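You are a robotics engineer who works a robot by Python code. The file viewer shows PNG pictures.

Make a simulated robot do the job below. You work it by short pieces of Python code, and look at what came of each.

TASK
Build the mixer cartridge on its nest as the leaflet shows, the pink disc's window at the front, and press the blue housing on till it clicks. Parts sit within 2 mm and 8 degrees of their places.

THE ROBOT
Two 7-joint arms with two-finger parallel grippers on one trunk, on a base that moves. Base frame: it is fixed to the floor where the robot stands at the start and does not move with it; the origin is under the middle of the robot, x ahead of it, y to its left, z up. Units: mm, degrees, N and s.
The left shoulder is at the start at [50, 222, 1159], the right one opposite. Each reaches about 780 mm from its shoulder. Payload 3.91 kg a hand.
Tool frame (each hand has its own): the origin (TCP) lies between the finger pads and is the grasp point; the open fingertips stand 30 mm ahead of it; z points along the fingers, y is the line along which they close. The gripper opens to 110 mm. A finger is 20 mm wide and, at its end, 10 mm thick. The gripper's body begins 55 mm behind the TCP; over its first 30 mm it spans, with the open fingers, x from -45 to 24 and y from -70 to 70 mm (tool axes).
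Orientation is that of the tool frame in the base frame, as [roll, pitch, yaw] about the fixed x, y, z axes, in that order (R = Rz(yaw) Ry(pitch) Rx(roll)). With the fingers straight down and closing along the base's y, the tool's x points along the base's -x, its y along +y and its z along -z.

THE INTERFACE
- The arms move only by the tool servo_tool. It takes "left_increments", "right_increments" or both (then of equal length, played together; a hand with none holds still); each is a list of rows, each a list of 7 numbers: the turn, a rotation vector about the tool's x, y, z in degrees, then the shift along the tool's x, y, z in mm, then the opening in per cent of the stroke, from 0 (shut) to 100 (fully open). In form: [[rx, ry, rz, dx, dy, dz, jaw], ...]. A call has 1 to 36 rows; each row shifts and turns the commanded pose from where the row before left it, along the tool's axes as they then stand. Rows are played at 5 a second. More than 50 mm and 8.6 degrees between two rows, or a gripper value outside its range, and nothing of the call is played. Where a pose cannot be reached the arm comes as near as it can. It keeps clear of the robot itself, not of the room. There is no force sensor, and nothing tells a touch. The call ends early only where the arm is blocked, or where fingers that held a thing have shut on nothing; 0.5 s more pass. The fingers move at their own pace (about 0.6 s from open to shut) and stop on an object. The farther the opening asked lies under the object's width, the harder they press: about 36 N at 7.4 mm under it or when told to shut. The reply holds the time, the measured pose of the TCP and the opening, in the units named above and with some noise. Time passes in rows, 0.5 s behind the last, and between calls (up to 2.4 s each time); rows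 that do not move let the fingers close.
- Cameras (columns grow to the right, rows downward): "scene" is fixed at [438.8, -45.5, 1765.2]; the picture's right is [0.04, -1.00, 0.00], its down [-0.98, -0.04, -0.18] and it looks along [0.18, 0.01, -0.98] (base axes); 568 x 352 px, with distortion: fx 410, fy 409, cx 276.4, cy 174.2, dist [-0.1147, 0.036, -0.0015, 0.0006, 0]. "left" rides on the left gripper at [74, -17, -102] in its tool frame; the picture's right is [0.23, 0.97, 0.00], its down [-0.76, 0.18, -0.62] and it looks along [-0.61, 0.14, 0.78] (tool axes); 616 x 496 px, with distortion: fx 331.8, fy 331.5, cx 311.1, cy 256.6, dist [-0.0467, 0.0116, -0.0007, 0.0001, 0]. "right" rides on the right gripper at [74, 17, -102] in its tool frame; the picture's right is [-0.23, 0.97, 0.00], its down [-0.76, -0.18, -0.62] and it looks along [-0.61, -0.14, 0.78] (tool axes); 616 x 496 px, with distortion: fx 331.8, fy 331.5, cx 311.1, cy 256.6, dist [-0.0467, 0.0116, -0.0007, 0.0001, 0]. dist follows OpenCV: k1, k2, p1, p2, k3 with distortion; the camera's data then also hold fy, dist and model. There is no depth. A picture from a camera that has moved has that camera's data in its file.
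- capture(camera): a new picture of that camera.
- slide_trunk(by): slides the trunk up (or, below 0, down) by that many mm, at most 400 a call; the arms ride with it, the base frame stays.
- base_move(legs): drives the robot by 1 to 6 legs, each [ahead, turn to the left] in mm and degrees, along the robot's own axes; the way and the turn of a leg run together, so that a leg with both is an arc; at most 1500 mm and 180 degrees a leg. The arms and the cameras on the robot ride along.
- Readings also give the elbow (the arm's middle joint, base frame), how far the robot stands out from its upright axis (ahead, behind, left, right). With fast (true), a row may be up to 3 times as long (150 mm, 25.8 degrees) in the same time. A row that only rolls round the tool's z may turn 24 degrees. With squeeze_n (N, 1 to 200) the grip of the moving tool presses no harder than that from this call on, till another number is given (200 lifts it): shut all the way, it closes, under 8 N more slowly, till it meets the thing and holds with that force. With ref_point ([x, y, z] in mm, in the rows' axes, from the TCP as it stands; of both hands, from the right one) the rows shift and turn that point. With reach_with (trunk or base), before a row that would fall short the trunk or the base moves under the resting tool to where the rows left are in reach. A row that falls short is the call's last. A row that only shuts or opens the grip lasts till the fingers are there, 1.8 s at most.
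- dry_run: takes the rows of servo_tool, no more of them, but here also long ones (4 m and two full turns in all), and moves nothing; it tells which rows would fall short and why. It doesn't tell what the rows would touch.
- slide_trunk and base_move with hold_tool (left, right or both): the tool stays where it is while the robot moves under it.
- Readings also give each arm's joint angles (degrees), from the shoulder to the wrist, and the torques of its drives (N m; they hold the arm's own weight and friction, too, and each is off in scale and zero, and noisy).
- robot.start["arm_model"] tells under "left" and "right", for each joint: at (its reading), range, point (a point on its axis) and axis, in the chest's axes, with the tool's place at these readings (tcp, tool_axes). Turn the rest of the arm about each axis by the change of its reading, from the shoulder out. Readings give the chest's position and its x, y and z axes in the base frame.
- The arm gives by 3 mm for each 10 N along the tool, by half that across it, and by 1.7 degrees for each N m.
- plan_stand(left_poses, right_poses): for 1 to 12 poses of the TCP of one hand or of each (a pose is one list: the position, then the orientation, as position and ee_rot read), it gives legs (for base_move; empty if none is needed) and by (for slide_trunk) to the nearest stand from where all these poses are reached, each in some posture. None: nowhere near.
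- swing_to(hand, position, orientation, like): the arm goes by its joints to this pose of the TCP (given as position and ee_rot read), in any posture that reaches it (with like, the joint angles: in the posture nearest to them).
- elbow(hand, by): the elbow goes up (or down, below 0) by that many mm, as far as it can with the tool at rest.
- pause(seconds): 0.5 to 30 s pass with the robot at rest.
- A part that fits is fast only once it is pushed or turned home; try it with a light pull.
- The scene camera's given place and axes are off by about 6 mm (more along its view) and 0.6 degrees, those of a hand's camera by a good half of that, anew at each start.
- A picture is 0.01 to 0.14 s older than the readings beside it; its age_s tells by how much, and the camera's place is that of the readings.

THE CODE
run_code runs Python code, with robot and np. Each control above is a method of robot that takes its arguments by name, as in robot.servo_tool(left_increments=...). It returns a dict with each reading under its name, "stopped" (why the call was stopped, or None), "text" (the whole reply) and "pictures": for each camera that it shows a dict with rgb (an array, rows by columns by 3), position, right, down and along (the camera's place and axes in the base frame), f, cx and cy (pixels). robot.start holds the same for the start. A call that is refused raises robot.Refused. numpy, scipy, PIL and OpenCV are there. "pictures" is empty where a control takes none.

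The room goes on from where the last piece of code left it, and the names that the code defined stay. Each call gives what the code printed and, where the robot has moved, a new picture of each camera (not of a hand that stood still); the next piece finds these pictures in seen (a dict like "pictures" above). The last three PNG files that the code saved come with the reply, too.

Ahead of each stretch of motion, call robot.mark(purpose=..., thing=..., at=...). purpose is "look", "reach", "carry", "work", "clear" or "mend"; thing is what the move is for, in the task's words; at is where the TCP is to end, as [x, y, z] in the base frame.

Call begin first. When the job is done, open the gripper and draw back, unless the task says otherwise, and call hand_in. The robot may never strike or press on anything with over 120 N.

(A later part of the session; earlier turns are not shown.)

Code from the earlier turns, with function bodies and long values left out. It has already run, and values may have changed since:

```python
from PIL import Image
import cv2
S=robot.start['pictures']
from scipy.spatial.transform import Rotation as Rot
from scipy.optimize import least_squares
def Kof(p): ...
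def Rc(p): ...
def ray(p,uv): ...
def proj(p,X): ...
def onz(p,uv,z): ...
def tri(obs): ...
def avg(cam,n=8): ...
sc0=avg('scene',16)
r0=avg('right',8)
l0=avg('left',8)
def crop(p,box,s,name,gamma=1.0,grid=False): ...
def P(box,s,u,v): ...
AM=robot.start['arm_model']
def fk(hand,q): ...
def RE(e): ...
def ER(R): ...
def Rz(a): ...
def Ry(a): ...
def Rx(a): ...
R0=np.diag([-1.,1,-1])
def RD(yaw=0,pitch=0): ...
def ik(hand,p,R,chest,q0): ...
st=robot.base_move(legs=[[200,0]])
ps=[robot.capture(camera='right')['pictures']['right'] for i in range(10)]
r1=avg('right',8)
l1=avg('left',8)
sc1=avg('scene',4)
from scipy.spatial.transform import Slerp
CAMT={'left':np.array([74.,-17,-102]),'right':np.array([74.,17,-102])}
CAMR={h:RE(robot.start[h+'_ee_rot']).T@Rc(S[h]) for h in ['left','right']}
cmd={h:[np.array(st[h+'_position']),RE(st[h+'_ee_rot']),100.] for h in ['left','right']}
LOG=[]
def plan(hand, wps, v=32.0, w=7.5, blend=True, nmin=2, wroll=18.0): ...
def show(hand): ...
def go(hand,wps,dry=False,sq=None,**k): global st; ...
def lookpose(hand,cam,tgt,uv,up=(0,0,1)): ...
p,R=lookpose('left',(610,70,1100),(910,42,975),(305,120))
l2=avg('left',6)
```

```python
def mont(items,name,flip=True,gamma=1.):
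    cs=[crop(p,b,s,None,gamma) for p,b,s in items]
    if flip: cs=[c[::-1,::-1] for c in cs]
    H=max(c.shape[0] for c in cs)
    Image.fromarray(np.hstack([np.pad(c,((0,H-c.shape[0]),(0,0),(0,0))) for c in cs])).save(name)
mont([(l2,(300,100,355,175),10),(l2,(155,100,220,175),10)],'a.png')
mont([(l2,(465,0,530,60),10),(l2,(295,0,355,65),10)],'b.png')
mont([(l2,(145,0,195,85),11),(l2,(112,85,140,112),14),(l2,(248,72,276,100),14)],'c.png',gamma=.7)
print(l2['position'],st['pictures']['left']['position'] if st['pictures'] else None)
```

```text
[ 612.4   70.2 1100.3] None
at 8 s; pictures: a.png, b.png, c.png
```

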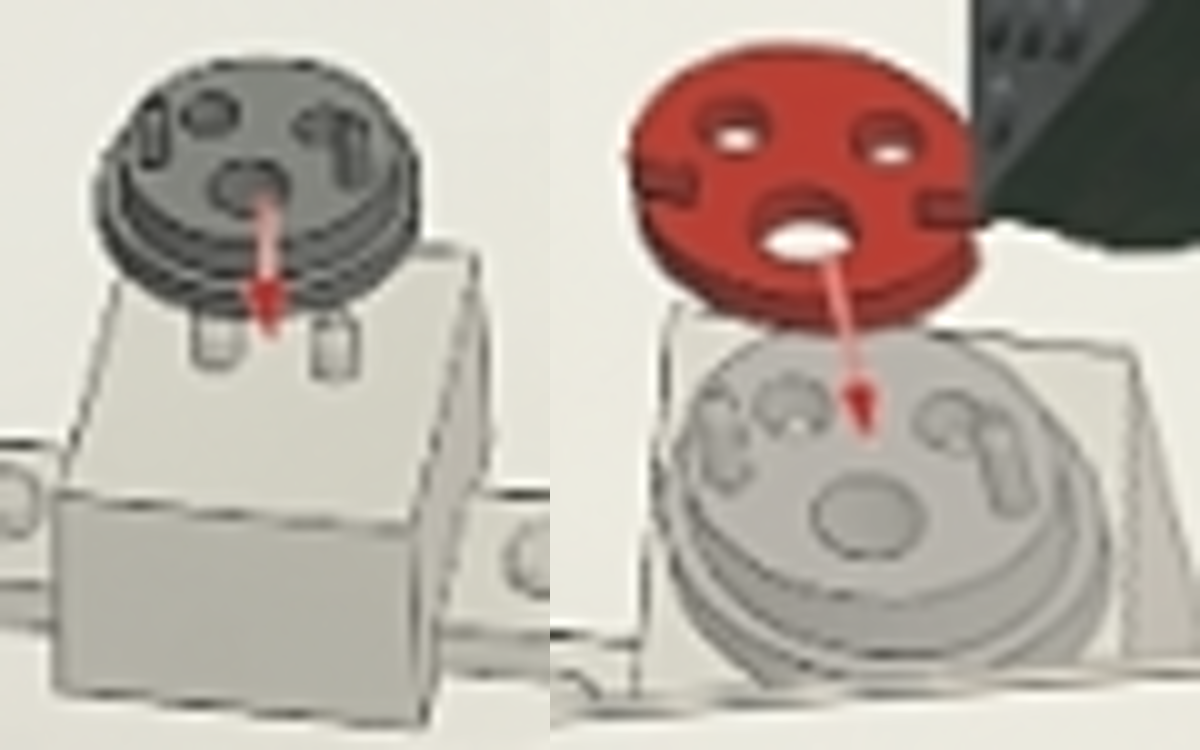

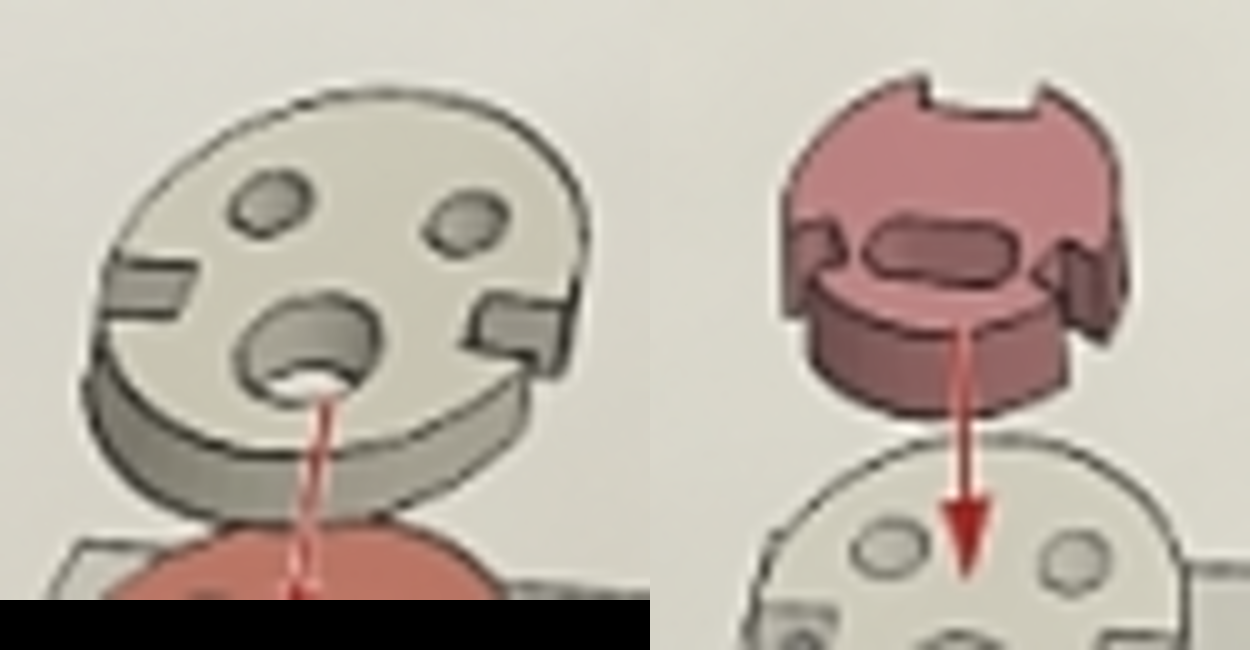

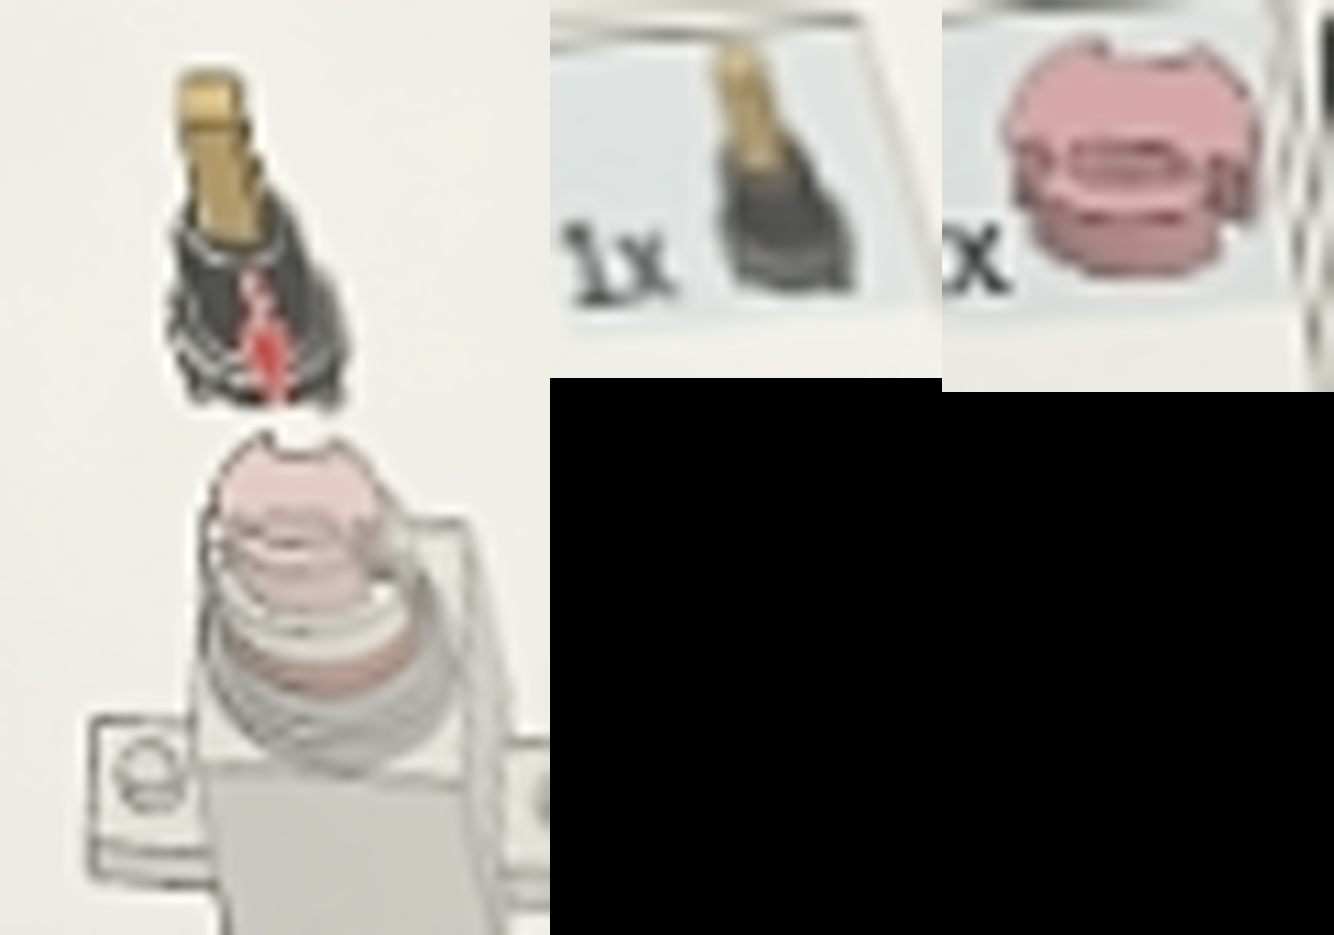

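```python
N0=np.array([600,88,840.])
ch=np.array(st['chest position'])
for az in [105,115,130]:
    cam=N0+305*np.array([np.cos(np.radians(az)),np.sin(np.radians(az)),0]);cam[2]=925
    p,R=lookpose('left',cam,N0,(300,90))
    q,e,el=ik('left',p,R,ch,np.array(st['left_joint angles']))
    print(az,cam,p,ER(R),q,e,el,[p+R@np.array(a) for a in [(0,60,30),(0,-60,30),(0,0,-190)]])
    go('left',[(p,R,100)],dry=True)
```

```text
105 [521.06 382.61 925.  ] [557.29 262.43 945.34] [157.09  59.96  80.6 ] [ 104.34   68.21 -145.     99.08 -162.    -41.41 -145.48] 60.896152710388954 [ 324.28  495.38 1172.51] [array([622.73, 247.84, 943.2 ]), array([507.08, 226.  , 919.81]), array([ 509.06,  423.98, 1032.95])]
11 left hand would fall short: row 7, 8, 9, 10, 11 (row 7: joint 3, 7 at its end (1 is at the shoulder); short by 17.0 mm and 4.0 degrees; another posture of the arm reaches the last pose; with reach_with the robot looks for a place from which the rows are in reach)
115 [471.1  364.42 925.  ] [527.65 252.36 945.34] [157.09  59.96  90.6 ] [ 106.02   79.89 -145.    116.11 -162.    -22.02 -148.57] 54.275550436478824 [ 268.43  514.27 1160.14] [array([594.63, 249.36, 943.2 ]), array([484.52, 207.77, 919.81]), array([ 452.1 ,  403.08, 1032.95])]
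12 left hand would fall short: row 9, 10, 11, 12 (row 9: joint 3, 7 at its end (1 is at the shoulder); short by 23.0 mm and 4.0 degrees; another posture of the arm reaches the last pose; with reach_with the robot looks for a place from which the rows are in reach)
130 [403.95 321.64 925.  ] [487.57 228.03 945.34] [157.09  59.96 105.6 ] [  39.14   98.39  -76.26  137.39 -162.     -2.42 -146.1 ] 0.08866599358687777 [ 191.32  520.55 1180.15] [array([553.05, 242.47, 943.2 ]), array([457.46, 173.8 , 919.81]), array([ 375.59,  354.06, 1032.95])]
12 every row is in reach
at 8 s; pictures: scene
```

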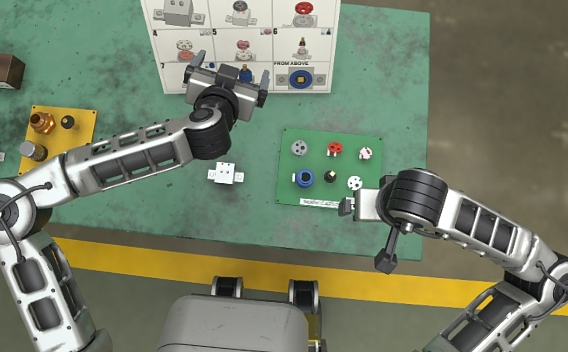

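```python
for az in [115,130]:
  for zc,row in [(935,90),(950,150)]:
   for roll in [-45,-20,0,20,45]:
    cam=N0+300*np.array([np.cos(np.radians(az)),np.sin(np.radians(az)),0]);cam[2]=zc
    d=(N0-cam)/np.linalg.norm(N0-cam)
    p,R=lookpose('left',cam,N0,(300,row),up=Rot.from_rotvec(d*np.radians(roll)).apply([0,0,1]))
    q,e,el=ik('left',p,R,ch,np.array(st['left_joint angles']))
    tips=[p+R@np.array(a) for a in [(0,60,30),(0,-60,30)]]
    print(az,zc,row,roll,p.round(),q.round(),round(e),el.round(),[(round(np.linalg.norm((t-N0)[:2])),round(t[2])) for t in tips])
```

```text
115 935 90 -45 [561. 268. 933.] [   8.   68.  -16.  126.  -90.   47. -170.] 119 [ 239.  498. 1047.] [(184, 888), (145, 951)]
115 935 90 -20 [546. 256. 947.] [ 106.   73. -145.  109. -162.  -29. -124.] 63 [ 301.  505. 1169.] [(170, 924), (153, 940)]
115 935 90 0 [530. 247. 951.] [ 107.   79. -145.  118. -162.  -18. -147.] 60 [ 274.  513. 1163.] [(156, 948), (162, 925)]
115 935 90 20 [513. 240. 949.] [ 107.   84. -145.  125. -162.  -11. -170.] 49 [ 248.  518. 1155.] [(143, 965), (171, 905)]
115 935 90 45 [493. 234. 939.] [ 116.   74. -145.  130. -162.    3. -170.] 111 [ 296.  505. 1185.] [(135, 974), (179, 879)]
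115 950 150 -45 [550. 261. 929.] [  13.   46.   -0.  121.  -90.   88. -170.] 111 [269. 437. 961.] [(177, 879), (149, 943)]
115 950 150 -20 [540. 253. 937.] [ 115.   73. -145.  129. -112.   13. -170.] 98 [ 298.  505. 1184.] [(168, 909), (158, 927)]
115 950 150 0 [530. 247. 941.] [ 112.   75. -145.  130. -135.   11. -170.] 78 [ 289.  509. 1175.] [(157, 931), (167, 911)]
115 950 150 20 [519. 242. 940.] [ 109.   81. -145.  130. -161.    7. -170.] 60 [ 264.  515. 1162.] [(145, 950), (173, 893)]
115 950 150 45 [506. 238. 934.] [ 117.   70. -145.  136. -162.   23. -170.] 96 [ 312.  498. 1195.] [(133, 963), (178, 872)]
130 935 90 -45 [516. 251. 933.] [ -24.   96.  -12.  133.  -90.    0. -170.] 54 [ 233.  520. 1177.] [(184, 888), (145, 951)]
130 935 90 -20 [504. 236. 947.] [  -4.  102.  -32.  132. -162.  -10. -120.] 0 [ 224.  516. 1209.] [(170, 924), (153, 940)]
130 935 90 0 [491. 224. 951.] [  20.   99.  -55.  138. -157.    0. -148.] 0 [ 203.  520. 1192.] [(156, 948), (162, 925)]
130 935 90 20 [477. 212. 949.] [  77.   98. -113.  142. -161.    7. -170.] 7 [ 178.  521. 1156.] [(143, 965), (171, 905)]
130 935 90 45 [459. 202. 939.] [ 117.   80. -145.  142. -162.   22. -170.] 93 [ 268.  514. 1173.] [(135, 974), (179, 879)]
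130 950 150 -45 [507. 242. 929.] [ -14.   72.   -1.  132.  -90.   45. -170.] 52 [ 201.  507. 1065.] [(177, 879), (149, 943)]
130 950 150 -20 [500. 232. 937.] [ 118.   87. -145.  137. -110.   22. -170.] 36 [ 232.  520. 1155.] [(168, 909), (158, 927)]
130 950 150 0 [492. 223. 941.] [ -11.  104.  -21.  140. -127.   11. -170.] 0 [ 233.  514. 1217.] [(157, 931), (167, 911)]
130 950 150 20 [482. 216. 940.] [   0.   97.  -34.  142. -152.   18. -170.] 16 [ 219.  520. 1182.] [(145, 950), (173, 893)]
130 950 150 45 [470. 209. 934.] [ 116.   76. -145.  142. -162.   33. -170.] 74 [ 286.  509. 1180.] [(133, 963), (178, 872)]
at 8 s; pictures: none, as the robot has not moved
```

```python
def camof(hand,p,R):
    Rw=R@CAMR[hand];d=dict(S[hand]);d.update(position=p+R@CAMT[hand],right=Rw[:,0],down=Rw[:,1],along=Rw[:,2]);return d
qc=np.array(st['left_joint angles']);rg=np.array(AM['left']['range'])
HP=np.array([(0,65,30),(0,-65,30),(-45,75,-55),(-45,-75,-55),(24,75,-55),(24,-75,-55),(95,-17,-102)],float)
def cost(q,el0,ret=False):
    p,R,pts=fk('left',q);p=p+ch;c=camof('left',p,R);uv=proj(c,N0);v=c['position']-N0
    D=np.linalg.norm(v);el=np.degrees(np.arcsin(v[2]/D));H=p+HP@R.T;cl=np.linalg.norm((H-N0)[:,:2],axis=1)
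    if ret: return p,R,uv,D,el,np.degrees(np.arctan2(v[1],v[0])),cl.min(),H[:,2].min(),pts[3]+ch
    h=lambda x:np.maximum(x,0)
    return np.r_[0.03*(q-qc),h(rg[:,0]+15-q),h(q-rg[:,1]+15),h(25-q[5]),h(150-cl),h(870-H[:,2]),0.1*(D-250),2*h(el-el0),h(60-uv[1]),h(uv[1]-110),h(100-uv[0]),h(uv[0]-520)]
for el0 in [18,24,30]:
    s=least_squares(cost,qc,args=(el0,));o=cost(s.x,el0,True);print(s.x.round(),s.cost,o[0],ER(o[1]),o[2:])
```

```text
[  47.   -5.  -34.   50. -150.   18. -158.] 62.43331573106096 [842.17 -42.91 912.67] [-117.6    55.4  -144.95] (array([ 99.31, 110.63]), np.float64(172.96540102158644), np.float64(15.814994840900232), np.float64(-44.6517736561771), np.float64(164.70545362106793), np.float64(869.6414377107214), array([429.46, 185.3 , 968.16]))
[  47.   -5.  -34.   50. -150.   18. -158.] 62.43331577197149 [842.17 -42.91 912.67] [-117.6    55.4  -144.95] (array([ 99.31, 110.63]), np.float64(172.9649010470842), np.float64(15.815047012776727), np.float64(-44.651756757424934), np.float64(164.70494623932916), np.float64(869.6414289680355), array([429.46, 185.3 , 968.16]))
[  47.   -5.  -34.   50. -150.   18. -158.] 62.43331577502681 [842.17 -42.91 912.67] [-117.6    55.4  -144.95] (array([ 99.31, 110.63]), np.float64(172.96473835644852), np.float64(15.815051132875219), np.float64(-44.65183358273787), np.float64(164.70478900762697), np.float64(869.6414563994481), array([429.46, 185.3 , 968.16]))
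at 8 s; pictures: none, as the robot has not moved
```

```python
def cost2(q,el0):
    o=cost(q,el0,True)
    return np.r_[cost(q,el0),max(0,95-o[5])*3,max(0,o[5]-150)*3]
for el0 in [19,25,30]:
  for q0 in [[39.,98,-76,130,-145,20,-146],[80.,80,-90,125,-110,45,-150]]:
    s=least_squares(cost2,np.array(q0),args=(el0,));o=cost(s.x,el0,True);print(s.x.round(),round(s.cost),o[0],ER(o[1]),o[2],np.array(o[3:8]),o[8])
```

```text
[  94.   92. -122.  129. -124.   25. -143.] 23 [538.76 293.46 903.57] [-164.82   42.97  170.48] [ 99.88 110.02] [311.06  16.51 127.63 149.34 869.93] [ 208.93  521.33 1148.2 ]
[  94.   92. -122.  129. -124.   25. -143.] 23 [538.76 293.46 903.57] [-164.82   42.97  170.48] [ 99.88 110.02] [311.06  16.51 127.63 149.34 869.93] [ 208.93  521.33 1148.2 ]
[  94.   92. -122.  129. -124.   25. -143.] 23 [538.76 293.46 903.57] [-164.82   42.97  170.48] [ 99.88 110.02] [311.06  16.51 127.63 149.34 869.93] [ 208.93  521.33 1148.2 ]
[  94.   92. -122.  129. -124.   25. -143.] 23 [538.76 293.46 903.57] [-164.82   42.97  170.48] [ 99.88 110.02] [311.06  16.51 127.63 149.34 869.93] [ 208.93  521.33 1148.2 ]
[  94.   92. -122.  129. -124.   25. -143.] 23 [538.76 293.46 903.57] [-164.82   42.97  170.48] [ 99.88 110.02] [311.06  16.51 127.63 149.34 869.93] [ 208.93  521.33 1148.2 ]
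[  94.   92. -122.  129. -124.   25. -143.] 23 [538.76 293.46 903.57] [-164.82   42.97  170.48] [ 99.88 110.02] [311.06  16.51 127.63 149.34 869.93] [ 208.93  521.33 1148.2 ]
at 8 s; pictures: none, as the robot has not moved
```

```python
def cost3(q):
    o=cost(q,22,True)
    return np.r_[cost2(q,22),max(0,o[2][1]-80)]
s=least_squares(cost3,np.array([94.,92,-122,129,-124,25,-143]));o=cost(s.x,22,True);print(s.x.round(),o[0],ER(o[1]),o[2],np.array(o[3:8]),o[8])
pL,RL=o[0],o[1]
u,_,vt=np.linalg.svd(RL);RL=u@vt
def go2(wl,wr,dry=False):
    global st
    a,ea=plan('left',wl);b,eb=plan('right',wr);n=max(len(a),len(b))
    a,ea=plan('left',wl,nmin=n);b,eb=plan('right',wr,nmin=n)
    t=robot.dry_run(left_increments=a,right_increments=b)['text'];print(n,t)
    if dry or 'every row' not in t: return
    st=robot.servo_tool(left_increments=a,right_increments=b);cmd['left']=ea;cmd['right']=eb;show('left');show('right')
robot.mark(purpose='reach',thing='grey base',at=[625,-150,930])
go2([(pL,RL,100)],[((625,-150,930),RD(0),100)])
r2=avg('right',6);l3=avg('left',6)
print(st['pictures'].keys())
```

```text
[  97.   94. -124.  129. -118.   25. -140.] [538.13 297.14 911.27] [-155.62   40.18 -177.09] [99.88 59.98] [310.74  18.75 128.72 149.34 869.89] [ 199.66  521.32 1146.72]
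13 every row is in reach
left t 11.2 pos [539.8, 297.9, 911.2] rot [-155.4, 40.3, -177.0] grip 109.6 | meas-cmd [ 1.67  0.76 -0.07] [-0.16 -0.13 -0.06] stopped None
   q [88.0, 93.8, -114.8, 128.7, -117.9, 23.6, -140.3] tau [4.23, 1.2, 5.25, 2.84, -0.13, -0.72, -0.04] chest [153.0, 1.1, 1158.6]
right t 11.2 pos [624.4, -150.2, 931.9] rot [180.0, -0.1, -179.9] grip 110.0 | meas-cmd [-0.6 -0.2  1.9] [-0.   0.1  0.1] stopped None
   q [80.3, 36.3, -83.7, 93.8, -97.7, 91.1, -123.0] tau [13.52, -0.51, 5.91, 1.19, -0.05, -0.05, 0.11] chest [153.0, 1.1, 1158.6]
dict_keys([])
at 11 s; pictures: scene, right, left
```

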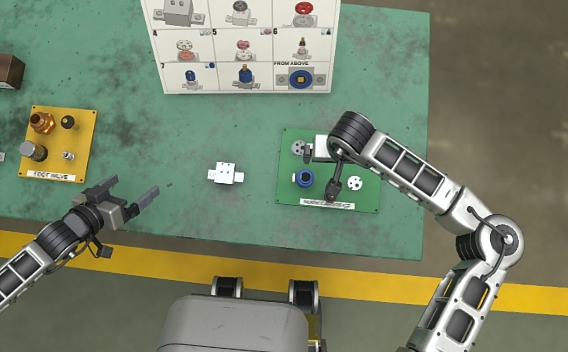

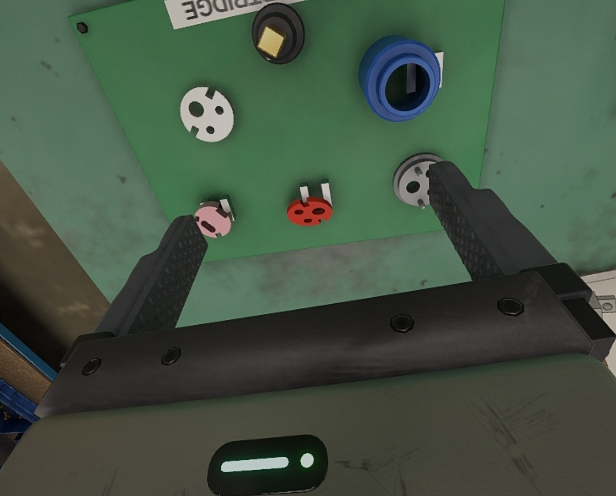

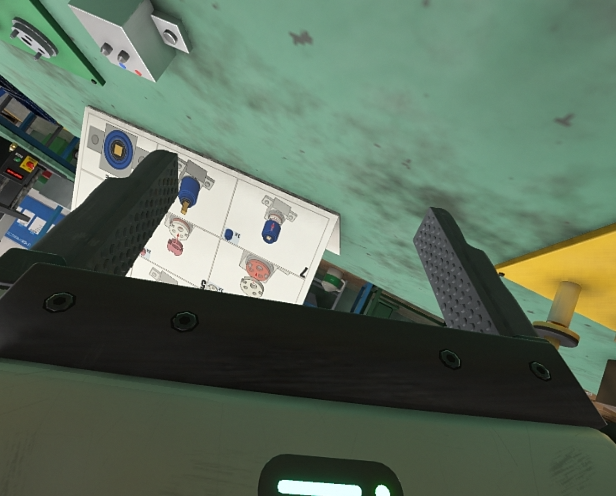

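```python
def vcam(p,X,half=30,n=600,up=None):
    o=np.array(p['position']);d=np.array(X,float)-o;D=np.linalg.norm(d);d/=D
    if up is None: up=np.array([0,0,1.]) if abs(d[2])<.75 else np.array([1.,0,0])
    r=np.cross(d,up);r/=np.linalg.norm(r);dn=np.cross(d,r);f=n/2/half*D
    v=dict(position=o,right=r,down=dn,along=d,f=f,fy=f,cx=(n-1)/2,cy=(n-1)/2,dist=np.zeros(5))
    uu,vv=np.meshgrid((np.arange(n)-v['cx'])/f,(np.arange(n)-v['cy'])/f)
    c=(d+uu[...,None]*r+vv[...,None]*dn)@Rc(p)
    m=pj(p,c).astype(np.float32)
    v['rgb']=cv2.remap(p['rgb'].astype(np.float32),m[...,0],m[...,1],cv2.INTER_CUBIC);v['map']=m
    return v
def pj(p,c):
    x=c[...,0]/c[...,2];y=c[...,1]/c[...,2];k1,k2,p1,p2,k3=p['dist'];r2=x*x+y*y;g=1+k1*r2+k2*r2*r2
    return np.stack([p['f']*(x*g+2*p1*x*y+p2*(r2+2*x*x))+p['cx'],p['fy']*(y*g+p1*(r2+2*y*y)+2*p2*x*y)+p['cy']],-1)
def proj(p,X): return pj(p,(np.array(X,float)-p['position'])@Rc(p))
def views(items,name,gamma=1.,n=600,curves=None,cols=3):
    out=[]
    for it in items:
        v=vcam(it[0],it[1],it[2],n);im=np.ascontiguousarray((255*(np.clip(v['rgb'],0,255)/255)**gamma).astype(np.uint8))
        for c in (it[3] if len(it)>3 else curves or []):
            uv=proj(v,c)
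            for a in uv: cv2.circle(im,tuple(np.round(a*16).astype(int).tolist()),18,(255,255,0) if True else 0,-1,cv2.LINE_AA,4)
        out.append(im)
    cols=min(cols,len(out))
    while len(out)%cols: out.append(np.zeros_like(out[0]))
    Image.fromarray(np.vstack([np.hstack(out[i:i+cols]) for i in range(0,len(out),cols)])).save(name)
views([(r2,(675,-172,818),28),(r2,(666,-248,818),28),(r2,(592,-219,815),28),(r2,(598,-157,825),28),(r2,(595,-98,835),35),(r2,(675,-88,815),28)],'a.png',.8,500)
views([(l3,(602,90,825),40),(l3,(675,-88,815),30)],'b.png',1,700)
```

```text
at 11 s; pictures: a.png, b.png
```

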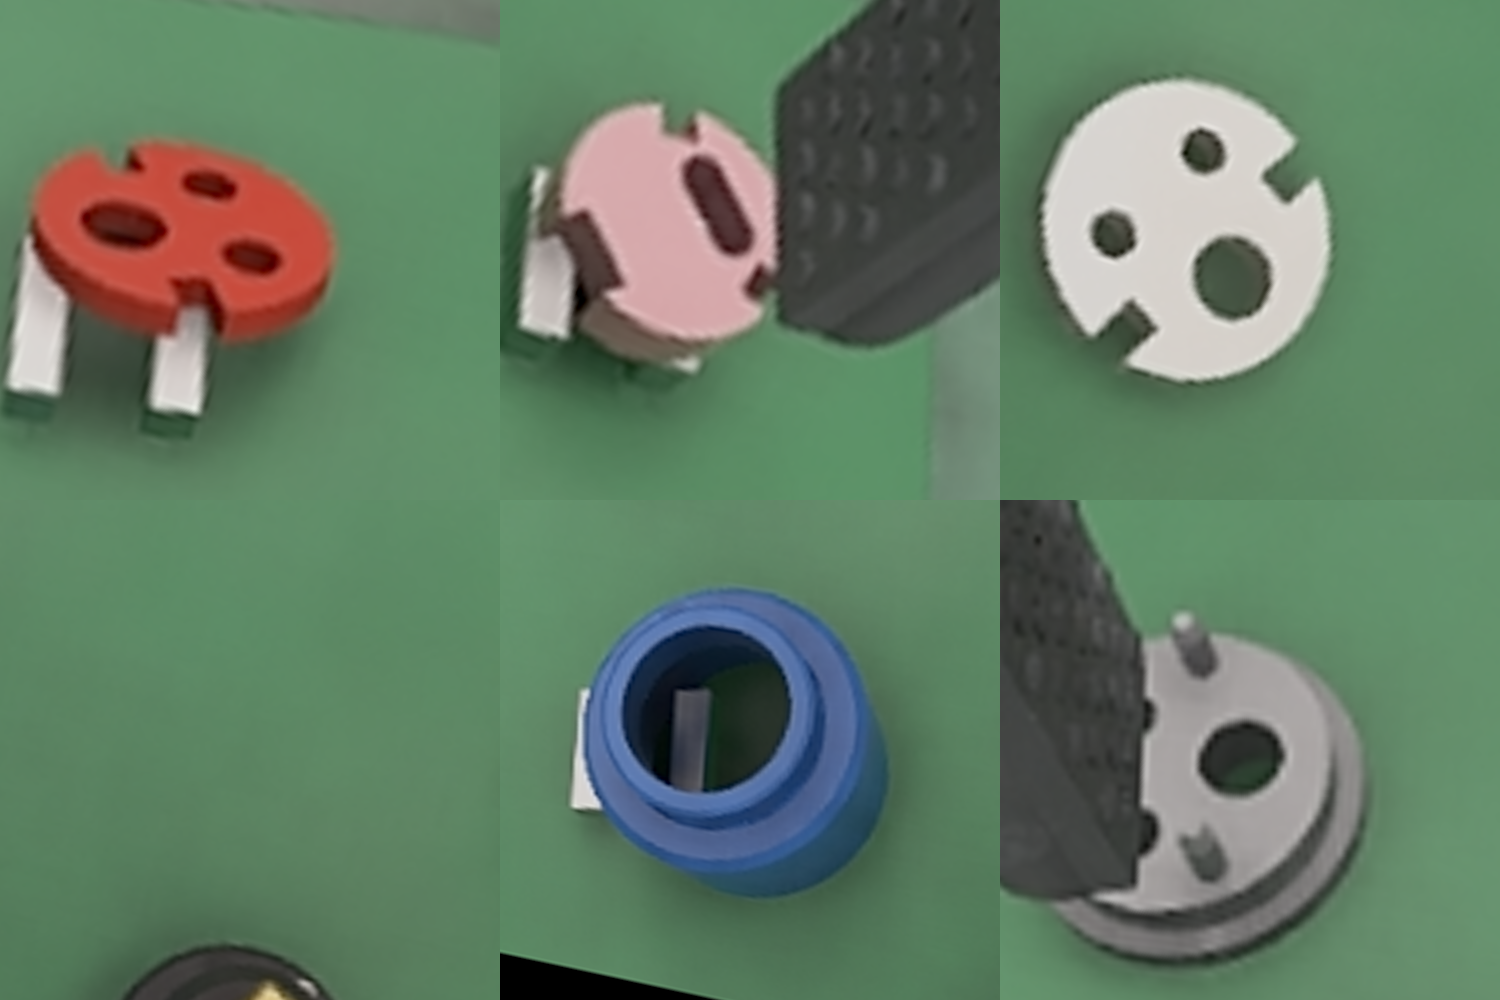

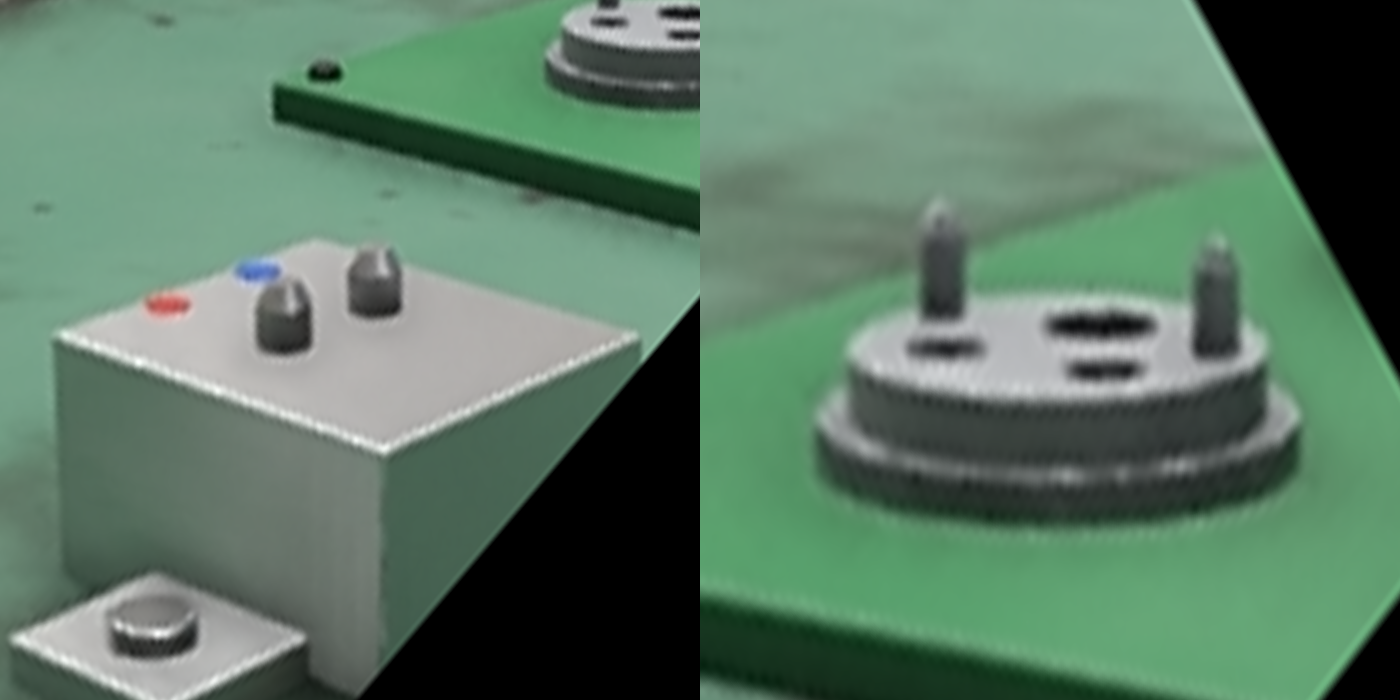

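```python
sc2=avg('scene',8)
mont([(sc0,(275,120,390,220),5),(sc1,(275,120,390,220),5),(sc2,(275,120,390,220),5)],'a.png',flip=False)
mont([(r2,(150,0,460,150),5)],'b.png',gamma=.7)
print(onz(r2,(278,33),815),onz(r2,(271,40),860),onz(r1,(371,168),815),onz(r1,(375.5,184),860))
```

```text
[ 561.97 -155.4   815.  ] [ 561.57 -154.91  860.  ] [ 608.03 -155.14  815.  ] [ 606.92 -156.44  860.  ]
at 11 s; pictures: a.png, b.png
```

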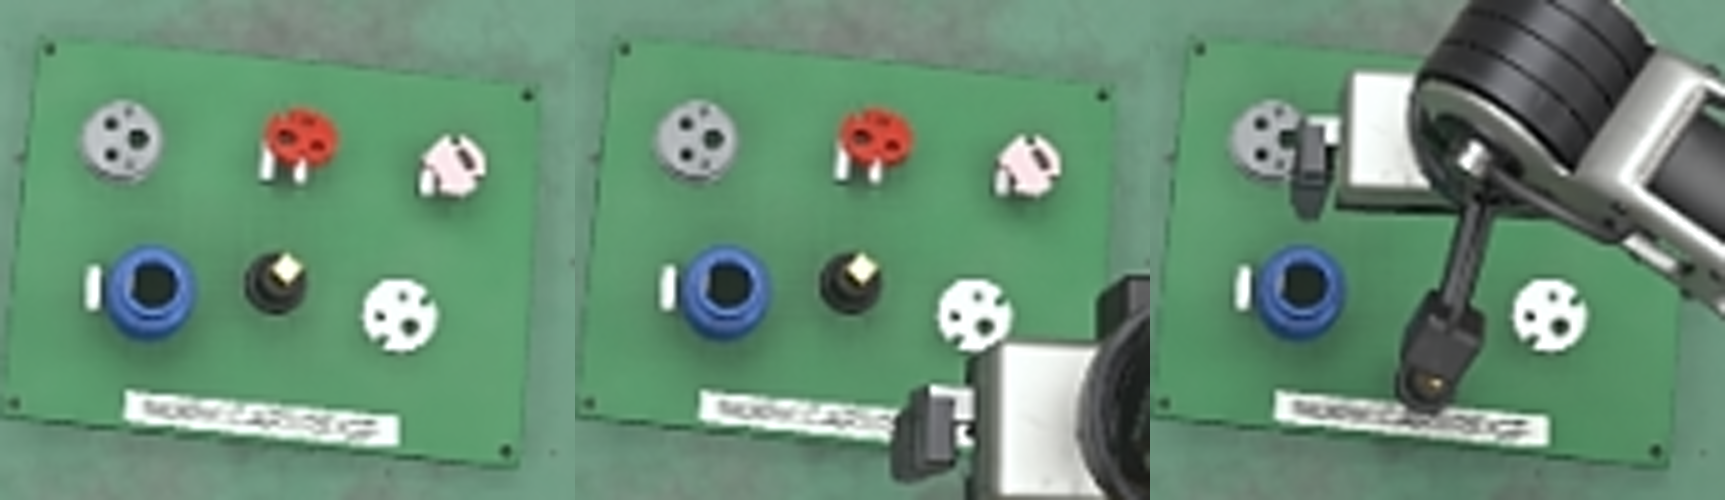

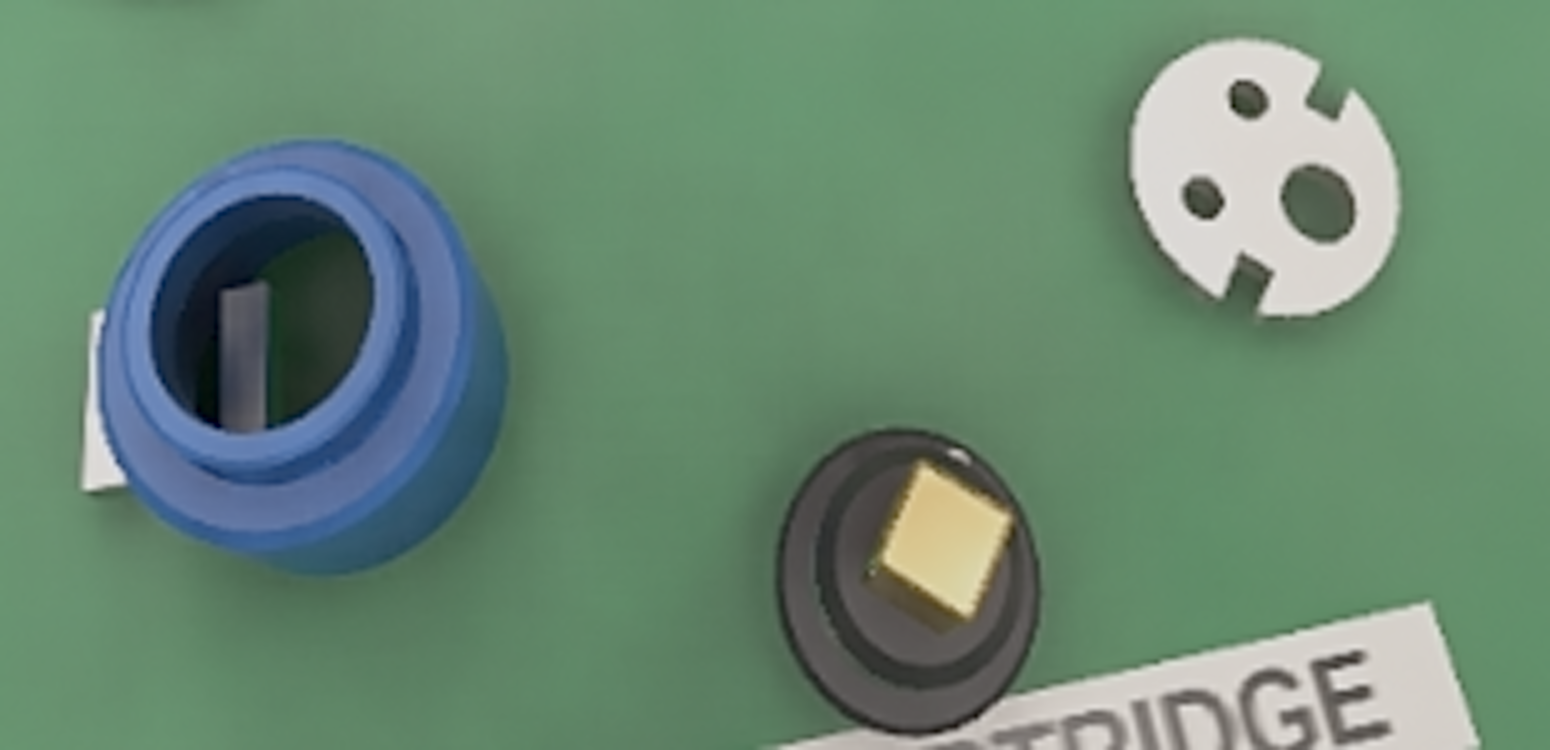

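```python
def ortho(p,X,half,res=0.1,Rp=np.eye(3)):
    n=int(2*half/res)+1;g=np.linspace(-half,half,n);a,b=np.meshgrid(g,g)
    W=np.array(X,float)+(-b)[...,None]*Rp[:,0]+(-a)[...,None]*Rp[:,1]
    m=proj(p,W).astype(np.float32)
    return cv2.remap(p['rgb'].astype(np.float32),m[...,0],m[...,1],cv2.INTER_LINEAR),W,np.hypot(a,b)
def blob(p,uv,z,rad,Rp=np.eye(3)):
    X=onz(p,uv,z);pxmm=np.linalg.norm(X-p['position'])/p['f']
    for it in range(4):
        Ro=rad+1.0+1.0*pxmm
        im,W,r=ortho(p,X,Ro+1,0.1,Rp);bg=np.median(im[(r>Ro-.3)&(r<Ro+.5)],0)
        d=np.linalg.norm(im-bg,axis=2);top=np.percentile(d[r<rad*.7],30)
        w=np.clip((d/top-.35)/.3,0,1)*(r<Ro);X=(W*w[...,None]).sum((0,1))/w.sum()
    return proj(p,X)
V={'sc0':('scene',sc0),'r0':('right',r0),'l0':('left',l0),'r1':('right',r1),'l1':('left',l1),'r2':('right',r2),'l3':('left',l3)}
FI=dict(sFL=(808,2.7),sFR=(808,2.7),sNL=(808,2.7),sNR=(808,2.7),gB=(817,4.7),gF=(817,3.3),gN=(817,3.3),wB=(813,4.3),wF=(813,2.5),wL=(813,2.5),rB=(818,4.6),rF=(815,3.1),rN=(820,3.1),dR=(826,2.5),dB=(826,2.5))
OBS=[]
def add(v,box,s,**k):
    for f,uv in k.items():
        u=P(box,s,*uv)
        if f in FI:
            u2=blob(V[v][1],u,*FI[f])
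            if np.linalg.norm(u2-u)>1: print(v,f,u2-u)
            u=u2
        OBS.append((v,f,u))
add('sc0',(275,125),10,sFL=(99,47),sFR=(1054,141),sNL=(29,756),sNR=(1011,852),gB=(277,227),gF=(222,197),gN=(224,259),wB=(820,603),wF=(805,542),wL=(760,582),rB=(572,223),rF=(617,191),rN=(634,241),pW=(931,268))
add('sc0',(195,115),6,dR=(165,292),dB=(203,297))
add('r1',(290,120),7,wB=(182,319),wL=(267,321),wF=(220,389),rB=(593,688),rN=(517,693),rF=(540,725),pW=(152,749))
add('r1',(0,0),1,sNR=(264,126),sNL=(473,91),sFR=(295,245),dB=(581,144),dR=(595,142))
add('l1',(0,60),7,rB=(232,700),rN=(129,664),rF=(201,728),gB=(686,764),gN=(756,736))
add('l1',(0,0),1,sNL=(140,55))
add('l1',(210,95),9,dB=(351,620),dR=(470,653),cNR=(300,220),cNL=(667,329),cFR=(233,611),cFL=(576,707))
add('r2',(0,0),1,wB=(196,108),wL=(219,110),wF=(210,130),rB=(319,211),rN=(300,212),rF=(308,220),gB=(413,187),sNR=(82,28))
add('l0',(200,200),8,dR=(384,551),dB=(298,532),cNR=(253,306),cNL=(514,366),cFR=(216,529),cFL=(463,584))
add('r0',(280,190),4,dR=(1140,223),dB=(1097,229),sNR=(73,171),wB=(233,278),wL=(274,279),wF=(250,304))
def addv(v,cam,X,half,n,**k):
    m=vcam(cam,X,half,n)['map']
    for f,(a,b) in k.items(): OBS.append((v,f,m[int(b)%n,int(a)%n].astype(float)))
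addv('l3',l3,(602,90,825),40,700,dR=(168,304),dB=(257,271),cNL=(383,451),cFL=(53,337),cNR=(641,338),sFL=(324,70))
addv('l3',l3,(675,-88,815),30,700,gB=(1101,325),gF=(945,349),gN=(1104,370))
addv('r2',r2,(666,-248,818),28,500,pW=(717,205))
def corr(p,c,e=np.zeros(6)):
    R=Rc(p);q=dict(p);q['position']=p['position']+R@c[:3]+e[:3]
    R=Rot.from_rotvec(np.radians(e[3:])).as_matrix()@R@Rot.from_rotvec(np.radians(c[3:6])).as_matrix()
    q.update(right=R[:,0],down=R[:,1],along=R[:,2]);return q
def BA(verbose=True):
    global C,CAL,FP
    fs=sorted({f for v,f,u in OBS if sum(o[1]==f for o in OBS)>1});vs=list(V);cams=['scene','left','right']
    X0=[tri([(V[v][1],u) for v,g,u in OBS if g==f])[0] for f in fs]
    ob={v:([fs.index(f) for w,f,u in OBS if w==v and f in fs],np.array([u for w,f,u in OBS if w==v and f in fs])) for v in vs}
    def un(x):
        cal=dict(zip(cams,x[:18].reshape(3,6)));b=x[18:21];e=x[21:21+6*len(vs)].reshape(-1,6);X=x[21+6*len(vs):].reshape(-1,3)
        cs={}
        for v,ee in zip(vs,e):
            if v in('r0','l0'):
                ee=ee+np.r_[np.array([b[0],b[1],0])+np.cross([0,0,np.radians(b[2])],V[v][1]['position']),0,0,b[2]]
            cs[v]=corr(V[v][1],cal[V[v][0]],ee)
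        return cal,b,e,X,cs
    def f(x):
        cal,b,e,X,cs=un(x)
        r=[cal['scene']/[5,5,9,.5,.5,.5],cal['left']/[2.5,2.5,3,.3,.3,.3],cal['right']/[2.5,2.5,3,.3,.3,.3],b/[3,3,.2],(e/[.45,.45,.45,.06,.06,.06]).ravel()]
        for v in vs:
            if len(ob[v][0]):
                d=((proj(cs[v],X[ob[v][0]])-ob[v][1])/.25).ravel();r.append(d/(1+(d/2)**2)**.25)
        for g in EXTRA: r.append(g(cal,cs))
        return np.concatenate(r)
    s=least_squares(f,np.r_[np.zeros(21+6*len(vs)),np.ravel(X0)],x_scale='jac');cal,b,e,X,cs=un(s.x)
    C,CAL,FP=cs,cal,dict(zip(fs,X));sd=np.sqrt(np.diag(np.linalg.inv(s.jac.T@s.jac)))
    print('cost',s.cost,'cal',cal,'sd right',sd[12:18],'b',b)
    if verbose:
        for v,ee in zip(vs,e):
            if len(ob[v][0]):
                d=proj(cs[v],X[ob[v][0]])-ob[v][1];print(v,ee,'rms',np.sqrt((d**2).mean()).round(2),[(fs[i],dd.round(1).tolist()) for i,dd in zip(ob[v][0],d) if np.linalg.norm(dd)>.6])
        for k in fs:
            if k[0]!='t': print(k,FP[k],end='; ')
EXTRA=[]
BA()
```

```text
sc0 dR [ 0.31 -1.3 ]
sc0 dB [-0.08 -1.24]
r1 rF [0.02 1.46]
r1 dB [-0.78  2.05]
r1 dR [-1.37  2.05]
l1 rB [ 0.62 -1.22]
l1 rN [ 0.41 -1.12]
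l1 rF [0.27 1.92]
l1 dB [-0.35  1.89]
l1 dR [-0.49  1.88]
r2 rN [-1.64 -0.29]
r2 rF [-0.48  2.14]
l0 dR [-0.4   1.48]
l0 dB [-0.16  1.29]
r0 dR [-0.63  1.42]
r0 dB [-0.65  1.2 ]
cost 46.3633016748707 cal {'scene': array([-3.3 ,  1.1 , -8.1 , -0.2 , -0.47, -0.54]), 'left': array([-1.05,  1.  ,  2.77,  0.14, -0.08,  0.17]), 'right': array([-0.96,  0.3 , -3.63,  0.4 ,  0.19, -0.16])} sd right [1.92 1.55 1.4  0.15 0.14 0.16] b [ 2.5  -0.89 -0.08]
sc0 [-0.01  0.03  0.02  0.01  0.    0.01] rms 0.21 [('sNL', [-0.5, -0.8])]
r0 [-0.11  0.23 -0.2   0.    0.03  0.04] rms 0.07 []
l0 [ 0.16 -0.25  0.09 -0.03 -0.02 -0.03] rms 0.14 []
r1 [-0.    0.09 -0.04  0.02  0.01  0.01] rms 0.07 []
l1 [-0.2  -0.07 -0.2   0.    0.04  0.02] rms 0.41 [('rB', [0.0, 1.2]), ('rN', [-0.0, 1.3])]
r2 [ 0.06 -0.34  0.31 -0.02 -0.02 -0.04] rms 0.11 []
l3 [ 0.09  0.32  0.03  0.01 -0.01  0.02] rms 0.44 [('dR', [0.1, 1.5]), ('dB', [0.2, 1.1])]
cFL [625.92 115.01 829.09]; cFR [621.93  72.06 830.29]; cNL [577.16 117.53 829.37]; cNR [574.28  74.83 829.31]; dB [621.81  85.75 830.17]; dR [622.71 100.54 830.44]; gB [670.4  -86.89 817.89]; gF [677.36 -73.36 817.88]; gN [662.33 -74.3  818.01]; pW [ 666.69 -243.05  821.96]; rB [ 673.56 -157.77  819.96]; rF [ 684.51 -168.56  815.64]; rN [ 670.06 -172.09  821.49]; sFL [715.64 -42.19 809.47]; sFR [ 704.45 -277.07  805.36]; sNL [541.76 -33.45 808.36]; sNR [ 529.33 -267.51  806.36]; wB [ 586.5  -219.4   812.09]; wF [ 600.97 -215.74  811.84]; wL [ 590.48 -204.95  812.3 ];
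at 11 s; pictures: none, as the robot has not moved
```

```python
OBS=[o for o in OBS if o[1] not in('dR','dB','rB','rF','rN') ]
for k in ['dR','dB','rB','rF','rN']: FI.pop(k)
def dot(p,col):
    X=FP[col].copy()
    for it in range(3):
        im,W,r=ortho(p,X,7,.1)
        d=im[...,0]-np.maximum(im[...,1],im[...,2]) if col=='dR' else im[...,2]-np.maximum(im[...,0],im[...,1])
        w=np.clip(d/d.max()-.3,0,.4);X=(W*w[...,None]).sum((0,1))/w.sum()
    return proj(p,X)
for v in ['sc0','r0','l0','r1','l1','l3']:
    for k in ['dR','dB']: OBS.append((v,k,dot(C[v],k)))
add('sc0',(275,125),10,rB=(572,223),rF=(617,191),rN=(634,241))
add('r1',(290,120),7,rB=(593,688),rN=(517,693),rF=(540,725))
add('l1',(0,60),7,rB=(232,700),rN=(129,664),rF=(201,728))
addv('r2',r2,(675,-172,818),28,500,rB=(123,224),rF=(209,184),rN=(251,257))
BA()
ims=[ortho(C[v],(640,0,801),400,1.6)[0] for v in ['sc0','r1','l1','r2','l3','l0']]
Image.fromarray(np.vstack([np.hstack(ims[:3]),np.hstack(ims[3:])]).astype(np.uint8)).save('a.png')
```

```text
cost 18.915490219743877 cal {'scene': array([ -3.49,  -0.39, -10.18,  -0.31,  -0.53,  -0.32]), 'left': array([-0.59, -0.15,  2.03,  0.13,  0.12,  0.17]), 'right': array([-0.32, -0.75, -4.17,  0.41,  0.15, -0.13])} sd right [1.92 1.54 1.4  0.15 0.14 0.16] b [ 2.45 -0.99 -0.07]
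sc0 [-0.    0.03  0.03  0.01  0.    0.01] rms 0.18 [('sNL', [-0.4, -0.6])]
r0 [-0.1   0.27 -0.22  0.01  0.03  0.04] rms 0.07 []
l0 [ 0.15 -0.29  0.1  -0.03 -0.02 -0.03] rms 0.13 []
r1 [-0.05  0.1   0.03  0.02 -0.   -0.  ] rms 0.08 []
l1 [-0.15  0.08 -0.12  0.01  0.03  0.04] rms 0.06 []
r2 [ 0.07 -0.37  0.25 -0.02 -0.02 -0.03] rms 0.06 []
l3 [ 0.07  0.18 -0.06  0.02  0.    0.01] rms 0.04 []
cFL [624.61 116.53 827.97]; cFR [620.93  73.66 829.37]; cNL [575.85 119.02 828.36]; cNR [573.22  76.27 828.13]; dB [619.38  87.56 828.59]; dR [620.22 102.45 828.58]; gB [670.21 -85.84 815.99]; gF [677.35 -72.65 815.9 ]; gN [662.1  -73.26 816.13]; pW [ 665.77 -242.49  821.34]; rB [ 673.34 -157.08  818.49]; rF [ 682.81 -167.69  813.26]; rN [ 669.92 -171.51  819.62]; sFL [715.76 -41.58 807.39]; sFR [ 703.14 -276.49  805.41]; sNL [541.01 -32.3  807.01]; sNR [ 528.19 -266.76  806.04]; wB [ 585.41 -218.68  811.71]; wF [ 599.91 -215.03  811.44]; wL [ 589.41 -204.23  811.92];
at 11 s; pictures: a.png
```

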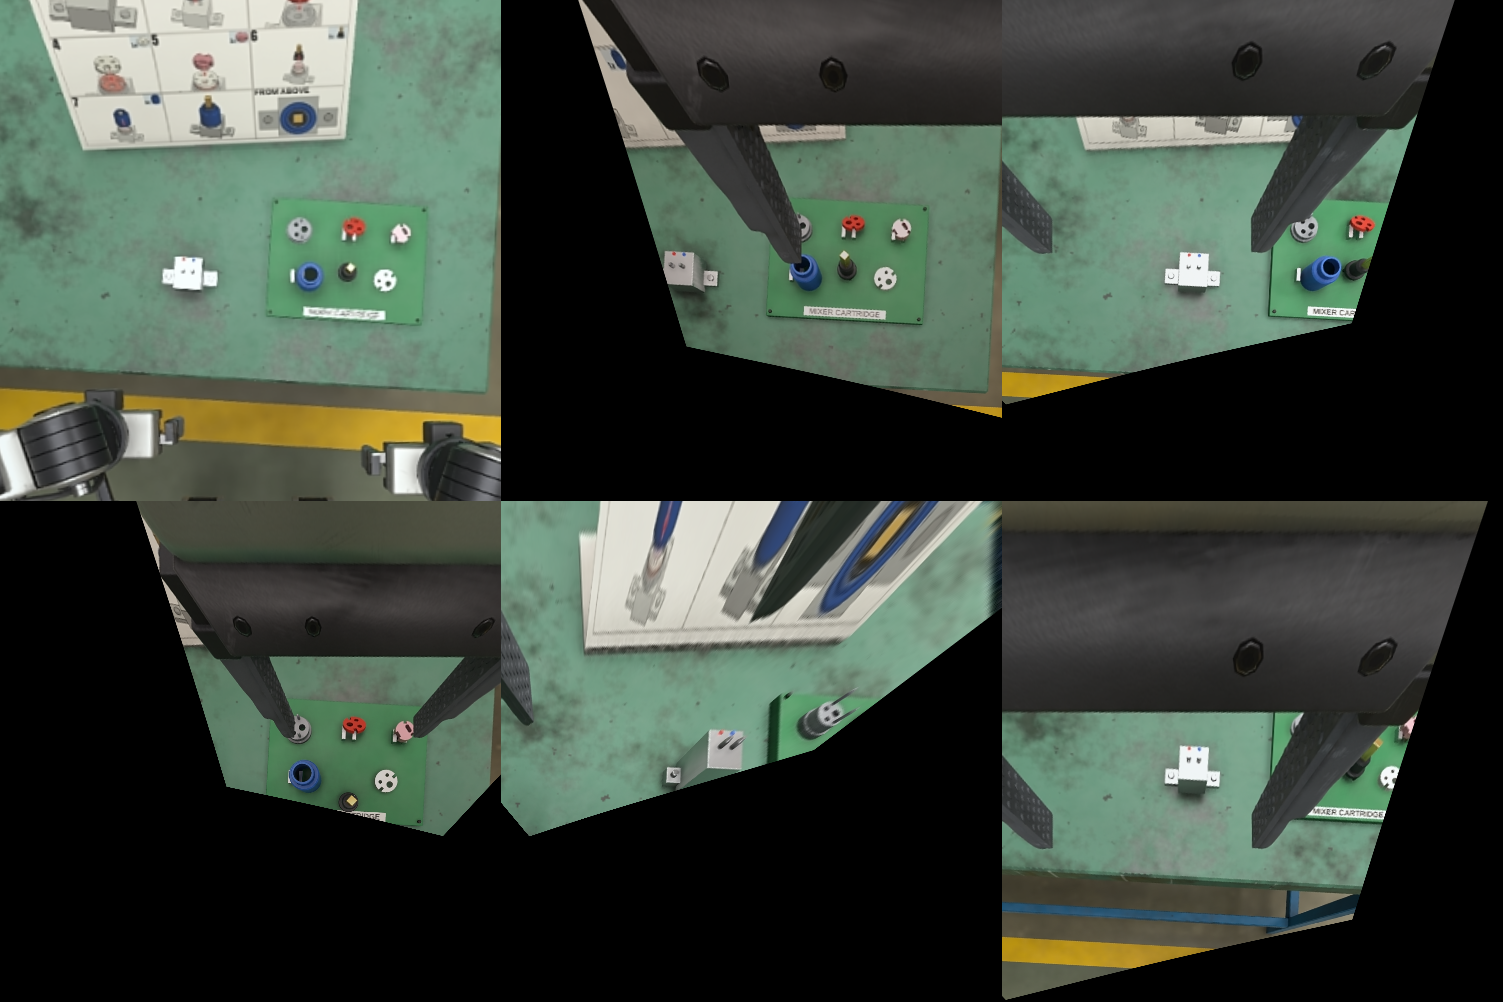

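```python
def nomR(h):
    sg=1 if h=='right' else -1
    al=np.array([-0.6069,-0.1415*sg,0.7821]);al/=np.linalg.norm(al);r=np.array([-0.2271*sg,0.9739,0]);r-=al*(r@al);r/=np.linalg.norm(r)
    return np.array([r,np.cross(al,r),al]).T
CAMR={h:nomR(h) for h in CAMT}
def toolcam(p,h,cal=None):
    c=camof(h,np.zeros(3),R0);c['rgb']=p['rgb'];return corr(c,CAL[h] if cal is None else cal)   # frame: tool at origin, fingers down, yaw 0
def line(a,b,n=15): return np.linspace(np.array(a,float),np.array(b,float),n)
its=[]
for p,h in [(r2,'right'),(l1,'left')]:
    for y in [55,-55]:
        its.append((toolcam(p,h),(0,y,-18),25,[line((-10,y,-30),(10,y,-30),11),line((-10,y,-30),(-10,y,0),7),line((10,y,-30),(10,y,0),7)]))
views(its,'a.png',.6,650,cols=2)
```

```text
at 11 s; pictures: a.png
```

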